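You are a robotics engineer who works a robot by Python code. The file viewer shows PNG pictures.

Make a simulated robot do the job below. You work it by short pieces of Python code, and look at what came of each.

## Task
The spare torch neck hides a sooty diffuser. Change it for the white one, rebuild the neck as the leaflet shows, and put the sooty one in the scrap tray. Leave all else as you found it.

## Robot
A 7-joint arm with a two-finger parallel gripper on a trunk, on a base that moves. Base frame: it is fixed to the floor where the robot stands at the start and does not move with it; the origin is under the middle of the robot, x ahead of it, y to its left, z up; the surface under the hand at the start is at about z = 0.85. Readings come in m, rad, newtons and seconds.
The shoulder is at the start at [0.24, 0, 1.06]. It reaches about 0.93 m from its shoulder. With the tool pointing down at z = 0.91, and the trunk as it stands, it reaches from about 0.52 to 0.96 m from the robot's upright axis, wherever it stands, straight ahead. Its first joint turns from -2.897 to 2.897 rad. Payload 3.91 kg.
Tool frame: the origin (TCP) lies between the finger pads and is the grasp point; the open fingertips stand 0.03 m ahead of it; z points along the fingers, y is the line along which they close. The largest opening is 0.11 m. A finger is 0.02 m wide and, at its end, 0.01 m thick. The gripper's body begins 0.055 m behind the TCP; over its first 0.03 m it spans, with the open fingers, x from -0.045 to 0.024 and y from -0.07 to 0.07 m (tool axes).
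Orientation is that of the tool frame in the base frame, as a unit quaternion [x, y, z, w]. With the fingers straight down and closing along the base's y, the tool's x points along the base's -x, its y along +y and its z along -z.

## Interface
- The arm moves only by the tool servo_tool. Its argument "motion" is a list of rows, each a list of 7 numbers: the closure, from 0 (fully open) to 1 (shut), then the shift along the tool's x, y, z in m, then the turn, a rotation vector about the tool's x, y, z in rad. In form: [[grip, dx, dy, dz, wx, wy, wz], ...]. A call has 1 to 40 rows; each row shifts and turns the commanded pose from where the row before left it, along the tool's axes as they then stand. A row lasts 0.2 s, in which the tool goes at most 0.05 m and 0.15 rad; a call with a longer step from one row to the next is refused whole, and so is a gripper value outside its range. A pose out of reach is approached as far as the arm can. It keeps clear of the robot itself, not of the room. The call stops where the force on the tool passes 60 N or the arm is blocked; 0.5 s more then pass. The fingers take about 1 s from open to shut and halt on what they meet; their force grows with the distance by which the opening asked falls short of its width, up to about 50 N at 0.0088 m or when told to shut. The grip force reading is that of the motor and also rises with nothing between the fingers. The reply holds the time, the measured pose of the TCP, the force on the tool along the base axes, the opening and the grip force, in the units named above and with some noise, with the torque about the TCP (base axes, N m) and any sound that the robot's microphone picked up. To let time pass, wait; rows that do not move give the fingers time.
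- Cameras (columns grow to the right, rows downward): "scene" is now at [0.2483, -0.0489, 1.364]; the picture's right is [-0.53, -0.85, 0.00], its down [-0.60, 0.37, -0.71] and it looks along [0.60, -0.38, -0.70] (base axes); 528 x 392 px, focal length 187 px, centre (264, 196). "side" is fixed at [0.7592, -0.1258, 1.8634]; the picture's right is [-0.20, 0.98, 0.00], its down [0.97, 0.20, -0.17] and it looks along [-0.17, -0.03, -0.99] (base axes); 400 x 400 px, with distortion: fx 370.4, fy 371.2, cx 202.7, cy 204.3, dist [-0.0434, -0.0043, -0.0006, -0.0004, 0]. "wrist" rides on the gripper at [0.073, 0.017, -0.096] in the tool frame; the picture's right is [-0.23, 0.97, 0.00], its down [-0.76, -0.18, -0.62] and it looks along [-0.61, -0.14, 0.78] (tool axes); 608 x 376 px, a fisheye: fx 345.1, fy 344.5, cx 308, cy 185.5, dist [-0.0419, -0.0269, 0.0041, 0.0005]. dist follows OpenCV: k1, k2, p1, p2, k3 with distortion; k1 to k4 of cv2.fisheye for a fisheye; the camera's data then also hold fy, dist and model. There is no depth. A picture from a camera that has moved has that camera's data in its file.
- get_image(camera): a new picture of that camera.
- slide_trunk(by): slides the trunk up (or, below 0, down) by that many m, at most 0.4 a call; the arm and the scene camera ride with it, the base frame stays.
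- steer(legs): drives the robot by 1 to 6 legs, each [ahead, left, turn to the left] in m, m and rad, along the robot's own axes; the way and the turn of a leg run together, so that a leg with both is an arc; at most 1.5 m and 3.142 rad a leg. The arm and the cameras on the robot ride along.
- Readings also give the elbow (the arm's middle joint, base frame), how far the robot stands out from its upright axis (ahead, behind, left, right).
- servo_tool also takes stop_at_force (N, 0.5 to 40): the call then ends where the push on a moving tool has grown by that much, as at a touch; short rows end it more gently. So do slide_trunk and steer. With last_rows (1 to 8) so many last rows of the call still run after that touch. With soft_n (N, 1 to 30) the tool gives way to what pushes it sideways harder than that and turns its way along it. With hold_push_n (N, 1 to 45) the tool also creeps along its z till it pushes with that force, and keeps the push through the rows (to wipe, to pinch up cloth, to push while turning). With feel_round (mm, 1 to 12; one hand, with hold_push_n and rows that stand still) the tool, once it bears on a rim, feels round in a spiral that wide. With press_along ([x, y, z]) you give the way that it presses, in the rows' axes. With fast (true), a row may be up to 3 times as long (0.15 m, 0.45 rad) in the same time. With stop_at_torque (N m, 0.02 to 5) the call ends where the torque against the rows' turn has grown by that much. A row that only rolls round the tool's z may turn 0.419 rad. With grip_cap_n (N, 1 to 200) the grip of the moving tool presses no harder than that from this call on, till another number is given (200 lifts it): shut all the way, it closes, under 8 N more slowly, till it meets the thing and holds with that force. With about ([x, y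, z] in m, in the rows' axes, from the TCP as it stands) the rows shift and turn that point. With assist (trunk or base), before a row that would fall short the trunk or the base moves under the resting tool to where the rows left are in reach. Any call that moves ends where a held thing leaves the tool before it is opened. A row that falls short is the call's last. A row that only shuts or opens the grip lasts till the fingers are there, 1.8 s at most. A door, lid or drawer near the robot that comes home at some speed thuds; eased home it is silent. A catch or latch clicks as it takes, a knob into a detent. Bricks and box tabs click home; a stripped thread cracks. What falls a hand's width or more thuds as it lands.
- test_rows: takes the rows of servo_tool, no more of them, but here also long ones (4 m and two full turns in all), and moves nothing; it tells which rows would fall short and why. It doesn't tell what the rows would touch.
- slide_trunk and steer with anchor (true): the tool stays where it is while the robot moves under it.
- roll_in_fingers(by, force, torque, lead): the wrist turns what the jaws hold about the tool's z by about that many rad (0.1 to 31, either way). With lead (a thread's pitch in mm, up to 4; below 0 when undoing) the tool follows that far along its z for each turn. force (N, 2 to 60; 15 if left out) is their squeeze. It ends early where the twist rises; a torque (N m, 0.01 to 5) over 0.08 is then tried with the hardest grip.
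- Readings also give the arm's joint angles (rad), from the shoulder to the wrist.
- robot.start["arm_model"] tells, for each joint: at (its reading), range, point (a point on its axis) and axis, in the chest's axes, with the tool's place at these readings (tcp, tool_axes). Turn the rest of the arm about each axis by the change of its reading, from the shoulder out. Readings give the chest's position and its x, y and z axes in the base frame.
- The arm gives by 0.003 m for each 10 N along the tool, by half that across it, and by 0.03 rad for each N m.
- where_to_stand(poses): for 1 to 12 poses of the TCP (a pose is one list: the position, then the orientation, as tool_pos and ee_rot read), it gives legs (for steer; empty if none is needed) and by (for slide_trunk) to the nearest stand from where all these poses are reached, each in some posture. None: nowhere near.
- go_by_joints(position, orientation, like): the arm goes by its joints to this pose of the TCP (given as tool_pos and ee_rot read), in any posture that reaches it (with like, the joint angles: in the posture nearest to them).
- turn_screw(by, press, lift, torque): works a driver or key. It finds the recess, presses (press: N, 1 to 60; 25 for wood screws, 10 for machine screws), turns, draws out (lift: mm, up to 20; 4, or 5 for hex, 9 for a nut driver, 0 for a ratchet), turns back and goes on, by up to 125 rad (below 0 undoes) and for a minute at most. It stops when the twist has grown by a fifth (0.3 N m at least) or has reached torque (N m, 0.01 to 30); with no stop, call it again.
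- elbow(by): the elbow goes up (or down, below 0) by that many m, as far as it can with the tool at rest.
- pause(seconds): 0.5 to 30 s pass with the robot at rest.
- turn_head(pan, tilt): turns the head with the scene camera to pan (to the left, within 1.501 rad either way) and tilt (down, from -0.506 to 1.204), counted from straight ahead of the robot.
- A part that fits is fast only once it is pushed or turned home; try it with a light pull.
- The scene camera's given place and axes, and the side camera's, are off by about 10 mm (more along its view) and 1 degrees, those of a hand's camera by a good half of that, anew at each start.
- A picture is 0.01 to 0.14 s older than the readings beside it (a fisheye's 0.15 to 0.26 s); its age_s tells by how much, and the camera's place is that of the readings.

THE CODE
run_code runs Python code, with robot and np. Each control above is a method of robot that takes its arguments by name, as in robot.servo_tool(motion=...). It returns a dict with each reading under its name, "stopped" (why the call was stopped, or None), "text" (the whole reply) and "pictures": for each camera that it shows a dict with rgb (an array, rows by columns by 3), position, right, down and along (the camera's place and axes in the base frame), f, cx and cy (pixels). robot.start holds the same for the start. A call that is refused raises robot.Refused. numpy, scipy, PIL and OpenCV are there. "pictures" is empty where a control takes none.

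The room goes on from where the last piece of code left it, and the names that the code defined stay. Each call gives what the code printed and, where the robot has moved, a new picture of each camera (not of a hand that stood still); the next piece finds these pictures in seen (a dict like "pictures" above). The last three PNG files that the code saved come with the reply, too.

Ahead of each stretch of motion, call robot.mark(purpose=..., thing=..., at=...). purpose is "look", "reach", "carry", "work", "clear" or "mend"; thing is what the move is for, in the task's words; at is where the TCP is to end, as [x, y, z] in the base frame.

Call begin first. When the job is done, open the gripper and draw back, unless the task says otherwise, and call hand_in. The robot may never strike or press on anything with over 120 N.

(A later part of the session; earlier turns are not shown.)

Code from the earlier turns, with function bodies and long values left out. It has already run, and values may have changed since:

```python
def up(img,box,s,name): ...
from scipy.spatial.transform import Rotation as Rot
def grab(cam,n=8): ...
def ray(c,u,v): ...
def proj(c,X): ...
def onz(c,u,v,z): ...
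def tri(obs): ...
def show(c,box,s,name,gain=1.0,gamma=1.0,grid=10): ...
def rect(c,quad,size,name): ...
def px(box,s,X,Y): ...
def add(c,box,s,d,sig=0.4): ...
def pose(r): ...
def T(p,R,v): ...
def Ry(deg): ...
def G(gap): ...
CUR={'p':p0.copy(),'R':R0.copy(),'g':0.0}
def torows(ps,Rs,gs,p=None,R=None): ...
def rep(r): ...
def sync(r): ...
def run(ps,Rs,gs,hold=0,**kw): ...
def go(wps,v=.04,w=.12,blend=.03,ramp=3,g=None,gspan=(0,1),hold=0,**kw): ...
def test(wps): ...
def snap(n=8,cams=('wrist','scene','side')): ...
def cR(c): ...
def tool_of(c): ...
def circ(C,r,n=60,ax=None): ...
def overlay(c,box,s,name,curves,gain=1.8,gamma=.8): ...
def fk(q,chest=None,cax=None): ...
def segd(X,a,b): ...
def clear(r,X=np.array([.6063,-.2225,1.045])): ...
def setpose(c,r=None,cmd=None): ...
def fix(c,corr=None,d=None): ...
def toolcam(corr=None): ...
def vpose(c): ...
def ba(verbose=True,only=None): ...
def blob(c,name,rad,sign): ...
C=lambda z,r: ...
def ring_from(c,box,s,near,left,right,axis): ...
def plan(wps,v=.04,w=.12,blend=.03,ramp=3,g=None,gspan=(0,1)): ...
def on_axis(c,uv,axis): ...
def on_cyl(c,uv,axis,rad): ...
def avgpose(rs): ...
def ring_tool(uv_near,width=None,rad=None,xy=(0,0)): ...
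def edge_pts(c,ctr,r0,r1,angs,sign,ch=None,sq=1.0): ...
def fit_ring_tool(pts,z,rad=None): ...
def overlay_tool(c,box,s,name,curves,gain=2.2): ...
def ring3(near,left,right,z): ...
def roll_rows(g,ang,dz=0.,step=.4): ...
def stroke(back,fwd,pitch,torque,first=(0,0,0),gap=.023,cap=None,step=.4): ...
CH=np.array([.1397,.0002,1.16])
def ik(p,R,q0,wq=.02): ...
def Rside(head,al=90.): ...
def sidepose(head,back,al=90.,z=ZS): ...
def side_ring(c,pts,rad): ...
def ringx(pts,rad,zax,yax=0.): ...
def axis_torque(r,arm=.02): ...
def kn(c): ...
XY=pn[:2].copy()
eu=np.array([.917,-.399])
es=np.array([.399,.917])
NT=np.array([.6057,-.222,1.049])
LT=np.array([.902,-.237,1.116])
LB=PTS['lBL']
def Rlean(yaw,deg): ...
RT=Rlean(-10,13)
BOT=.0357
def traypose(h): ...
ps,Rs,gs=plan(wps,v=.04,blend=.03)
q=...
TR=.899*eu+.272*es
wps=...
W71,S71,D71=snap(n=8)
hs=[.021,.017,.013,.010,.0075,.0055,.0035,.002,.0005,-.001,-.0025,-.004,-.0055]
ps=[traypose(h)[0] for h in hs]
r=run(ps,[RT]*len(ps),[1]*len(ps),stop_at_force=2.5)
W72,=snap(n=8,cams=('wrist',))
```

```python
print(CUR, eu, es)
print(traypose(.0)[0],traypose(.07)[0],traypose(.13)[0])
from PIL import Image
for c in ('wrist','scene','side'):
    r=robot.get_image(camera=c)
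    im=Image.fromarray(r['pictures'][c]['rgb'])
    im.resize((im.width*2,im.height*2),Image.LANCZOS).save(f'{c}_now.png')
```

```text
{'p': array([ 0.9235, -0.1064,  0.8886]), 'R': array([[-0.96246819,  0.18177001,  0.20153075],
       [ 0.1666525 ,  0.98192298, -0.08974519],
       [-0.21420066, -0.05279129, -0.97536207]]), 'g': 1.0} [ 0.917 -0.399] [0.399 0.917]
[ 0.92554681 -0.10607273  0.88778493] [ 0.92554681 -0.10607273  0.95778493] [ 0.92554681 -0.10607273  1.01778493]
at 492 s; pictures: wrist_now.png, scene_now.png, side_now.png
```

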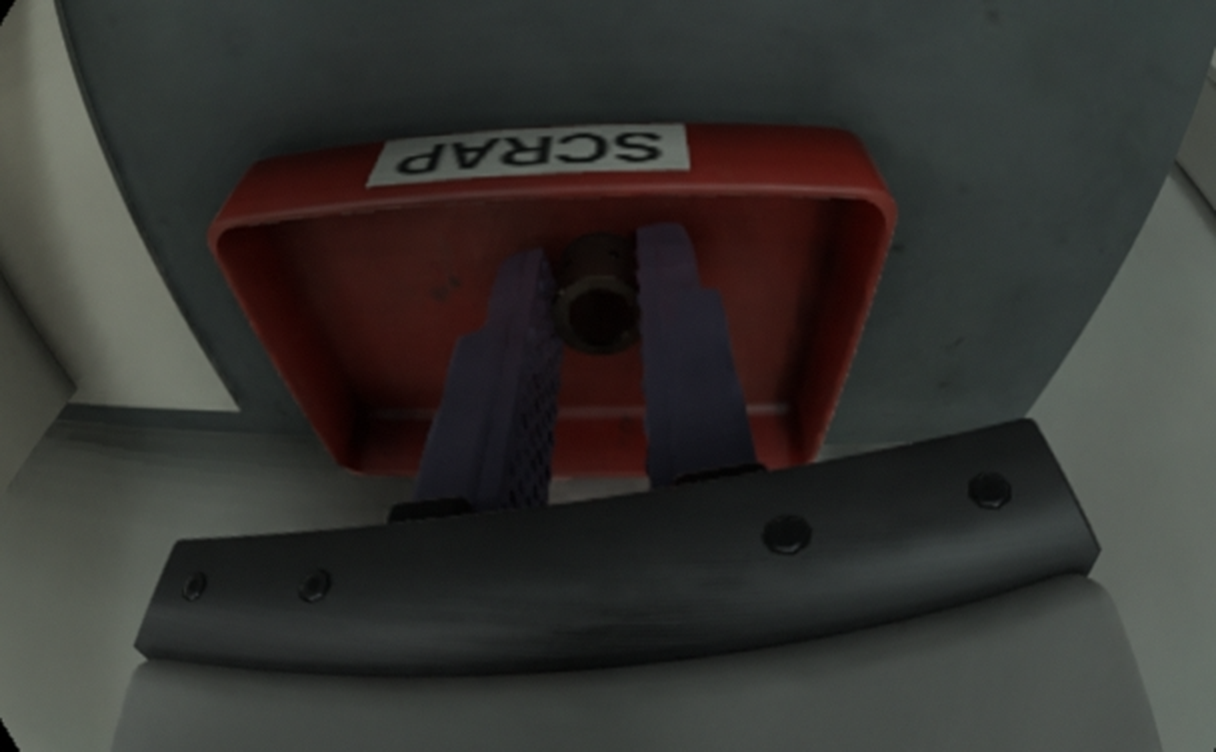

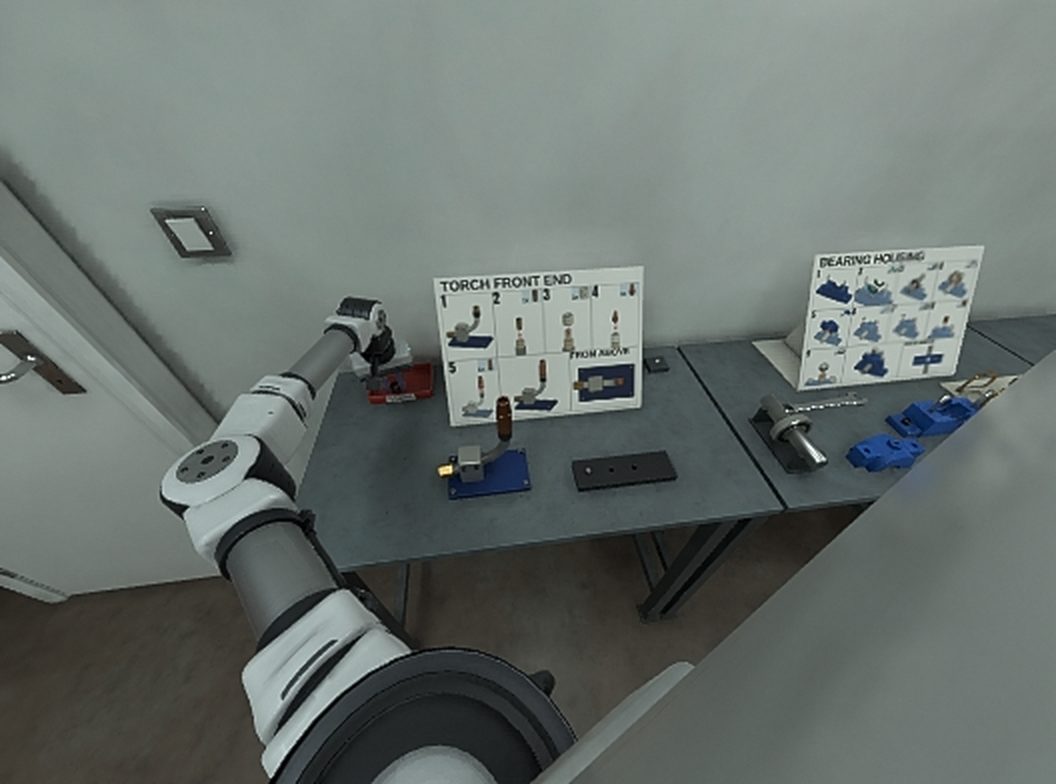

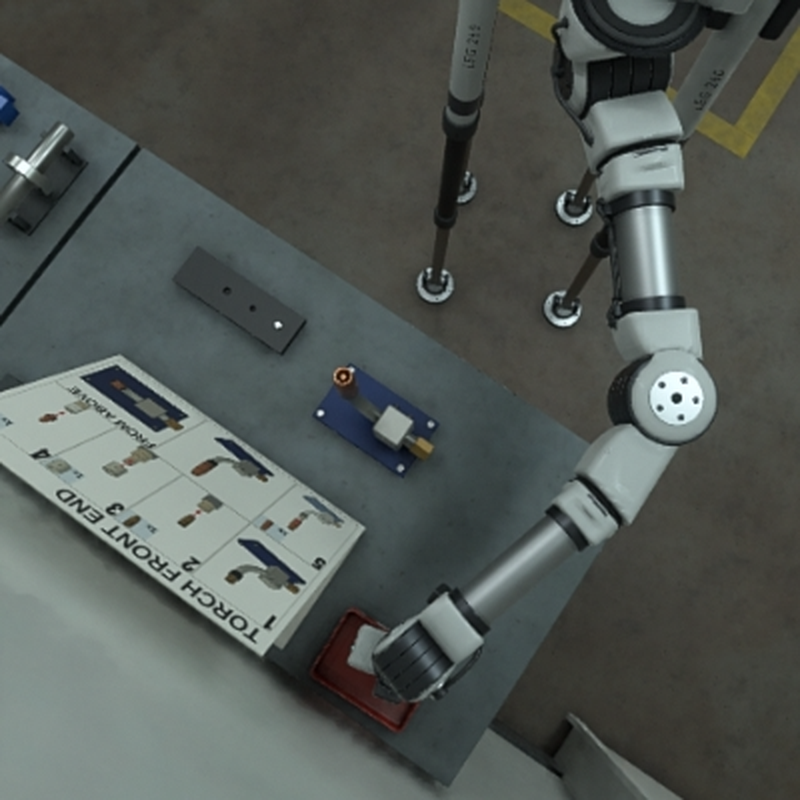

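```python
pend=np.array([.78,-.02,1.08])
robot.mark(purpose='clear',thing='sooty diffuser',at=pend.tolist())
r=robot.servo_tool(motion=[[G(.040),0,0,0,0,0,0]]); CUR['g']=G(.040); rep(r)
p0=CUR['p'].copy()
w1=p0-RT[:,2]*.07
w2=p0-RT[:,2]*.125-np.r_[.02*eu,0]
print(w1,w2,[ (round(float(w[:2]@eu),3),round(float(w[:2]@es),3)) for w in (p0,w1,w2,pend)])
r=go([(w1,RT),(w2,RT),(pend,Rlean(-10,8))],g=0.0,gspan=(.55,1))
print(r['text'])
```

```text
t 493.0 stopped None | p [ 0.9235 -0.1065  0.8885] yaw -10.49 z [ 0.2015 -0.0897 -0.9754] | F [0.2, 0.2, 0.4] T [0.03, -0.01, -0.03] | gap 0.0402 gf 0.0
    mean force: [-0.1, 0.04, 0.12] / joint angles: [-0.408, 1.461, 1.59, 1.087, 1.721, 1.286, 2.627] / joints allow a turn about the tool's z of: [0.349, -5.76]
[ 0.9090604  -0.10011712  0.95680574] [ 0.87937501 -0.08720057  1.01039597] [(0.889, 0.271), (0.874, 0.271), (0.841, 0.271), (0.723, 0.293)]
t 495.2 stopped None | p [ 0.781  -0.0213  1.0796] yaw -10.03 z [ 0.1312 -0.0574 -0.9897] | F [-0.8, 0.6, -0.2] T [0.03, 0.02, -0.04] | gap 0.1097 gf 0.2
    joint angles: [-0.841, 1.705, 1.375, 1.7, 1.475, 1.616, 2.438] / joints allow a turn about the tool's z of: [0.524, -5.585]
t: 495.2
tool_pos: [0.781, -0.0213, 1.0796]
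ee_rot: [0.086, 0.994, -0.023, 0.068]
wrist_force: [-0.8, 0.6, -0.2]
wrist_torque: [0.03, 0.02, -0.04]
finger_gap: 0.1097
grip_force: 0.2
joint angles: [-0.841, 1.705, 1.375, 1.7, 1.475, 1.616, 2.438]
elbow: [0.5046, 0.2421, 1.2135]
joints allow a turn about the tool's z of: [0.524, -5.585]
trunk travel left (down, up): [-0.672, 0.011]
robot x, y, heading: [-0.0031, -0.0013, -0.004]
stands out: [0.819, 0.34, 0.34, 0.34]
chest position: [0.1388, -0.0004, 1.1601]
chest axes: [[1.0, 0.0, 0.0002], [0.0, 1.0, 0.0], [-0.0002, 0.0, 1.0]]
head pan, tilt: [-0.559, 0.778]
at 495 s; pictures: scene, wrist, side
```

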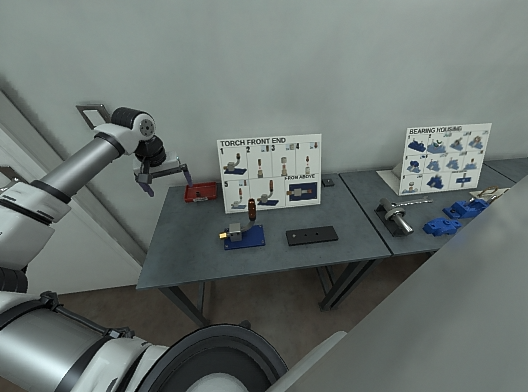

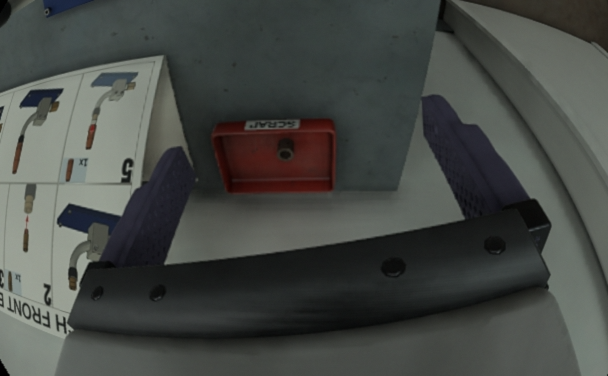

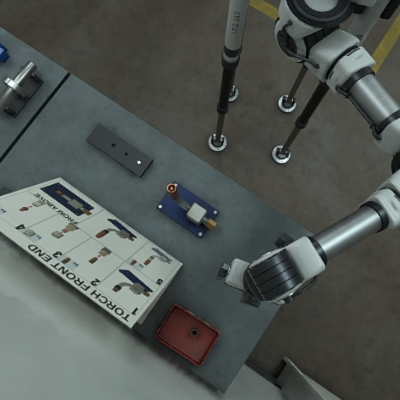

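```python
W,S,D=snap(8)
st=robot.start['pictures']
print(st.keys())
a=show(D,(70,110,240,380),4,'a.png',grid=0,gamma=.8)
b=show(dict(st['side']),(70,110,240,380),4,'b.png',grid=0,gamma=.8)
im=Image.new('RGB',(a.width*2,a.height)); im.paste(b,(0,0)); im.paste(a,(a.width,0)); im.save('cmp_side.png')
show(S,(175,125,350,255),7,'scene_zoom.png',grid=0,gamma=.8)
show(W,(0,40,360,340),3,'wrist_zoom.png',grid=0,gamma=.7)
```

```text
dict_keys(['scene', 'wrist', 'side'])
at 495 s; pictures: cmp_side.png, scene_zoom.png, wrist_zoom.png
```

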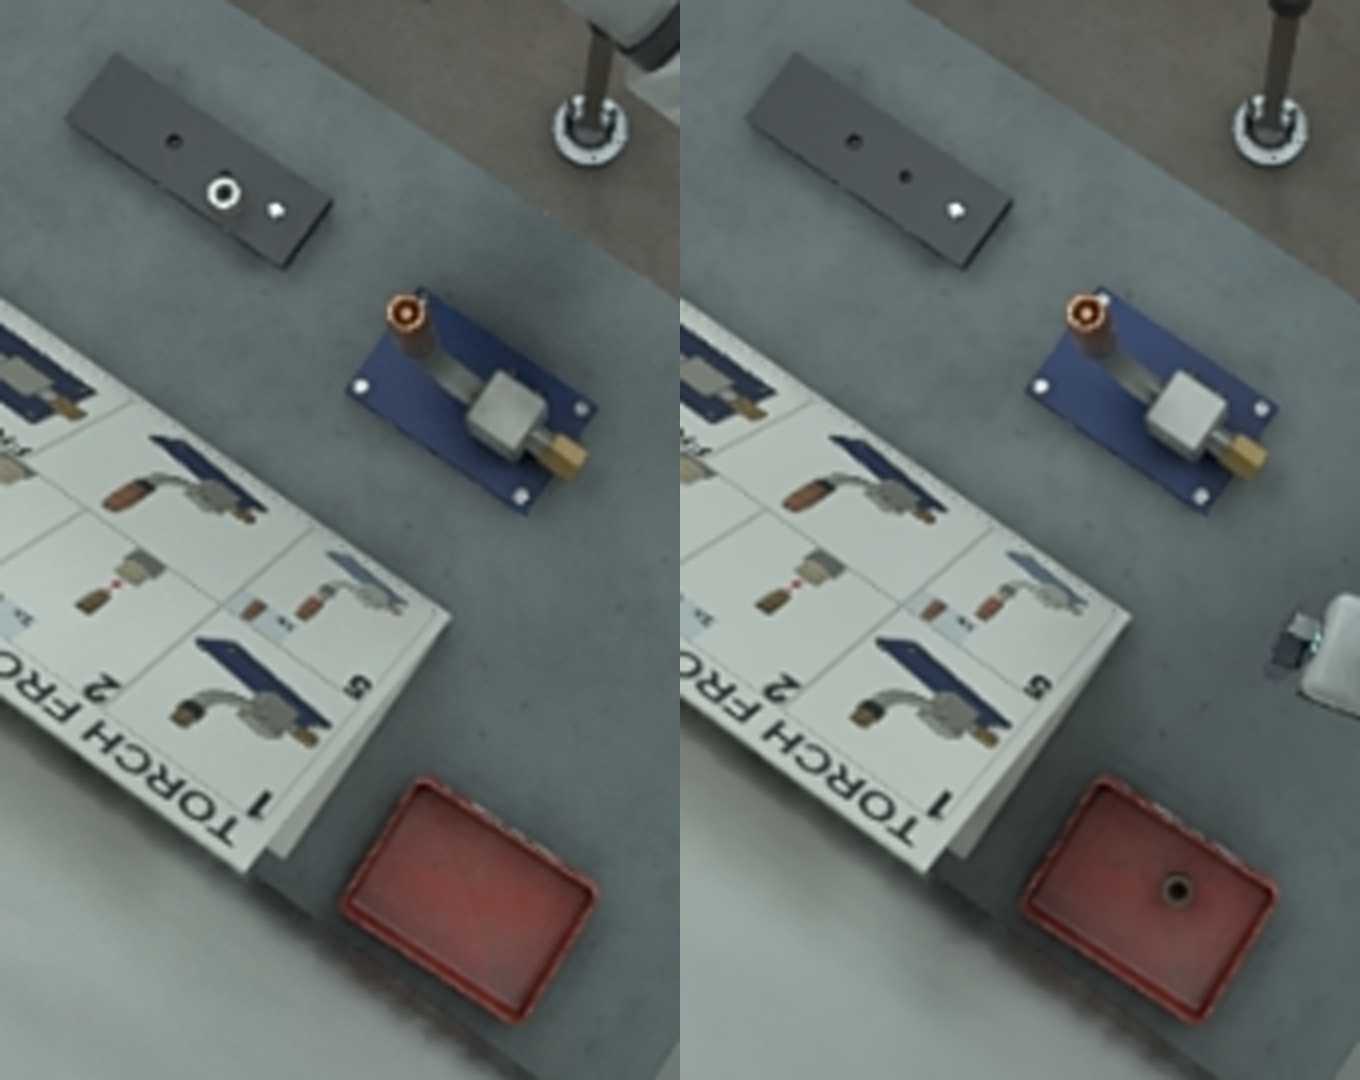

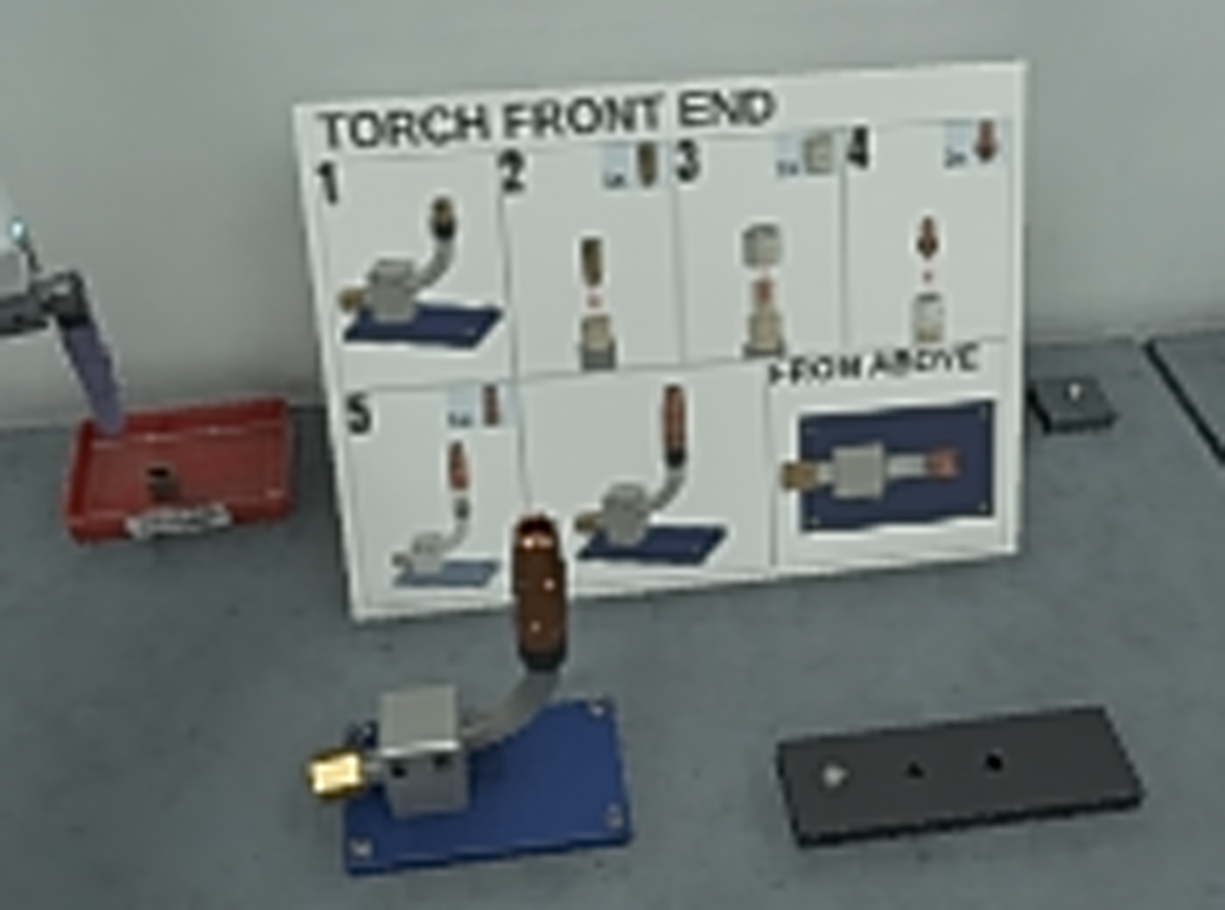

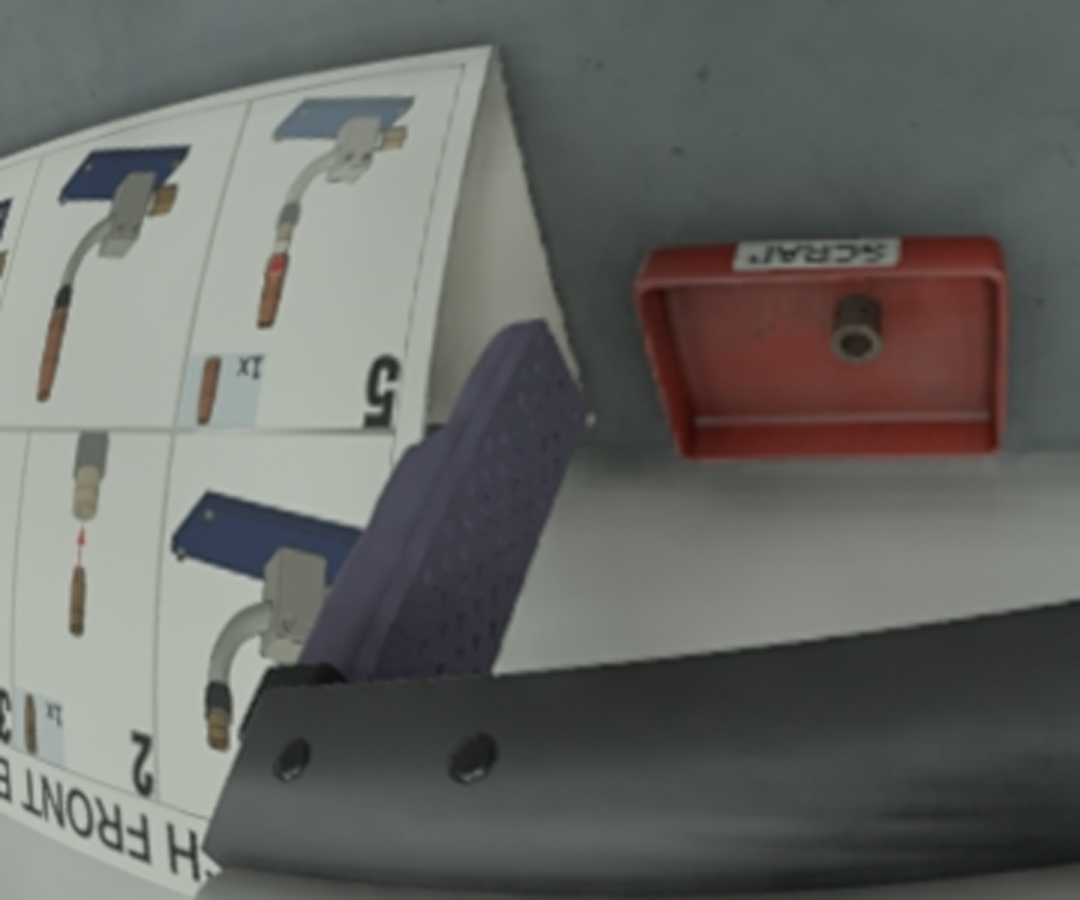

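Request:
hand_in()

```text
Handed in.
```

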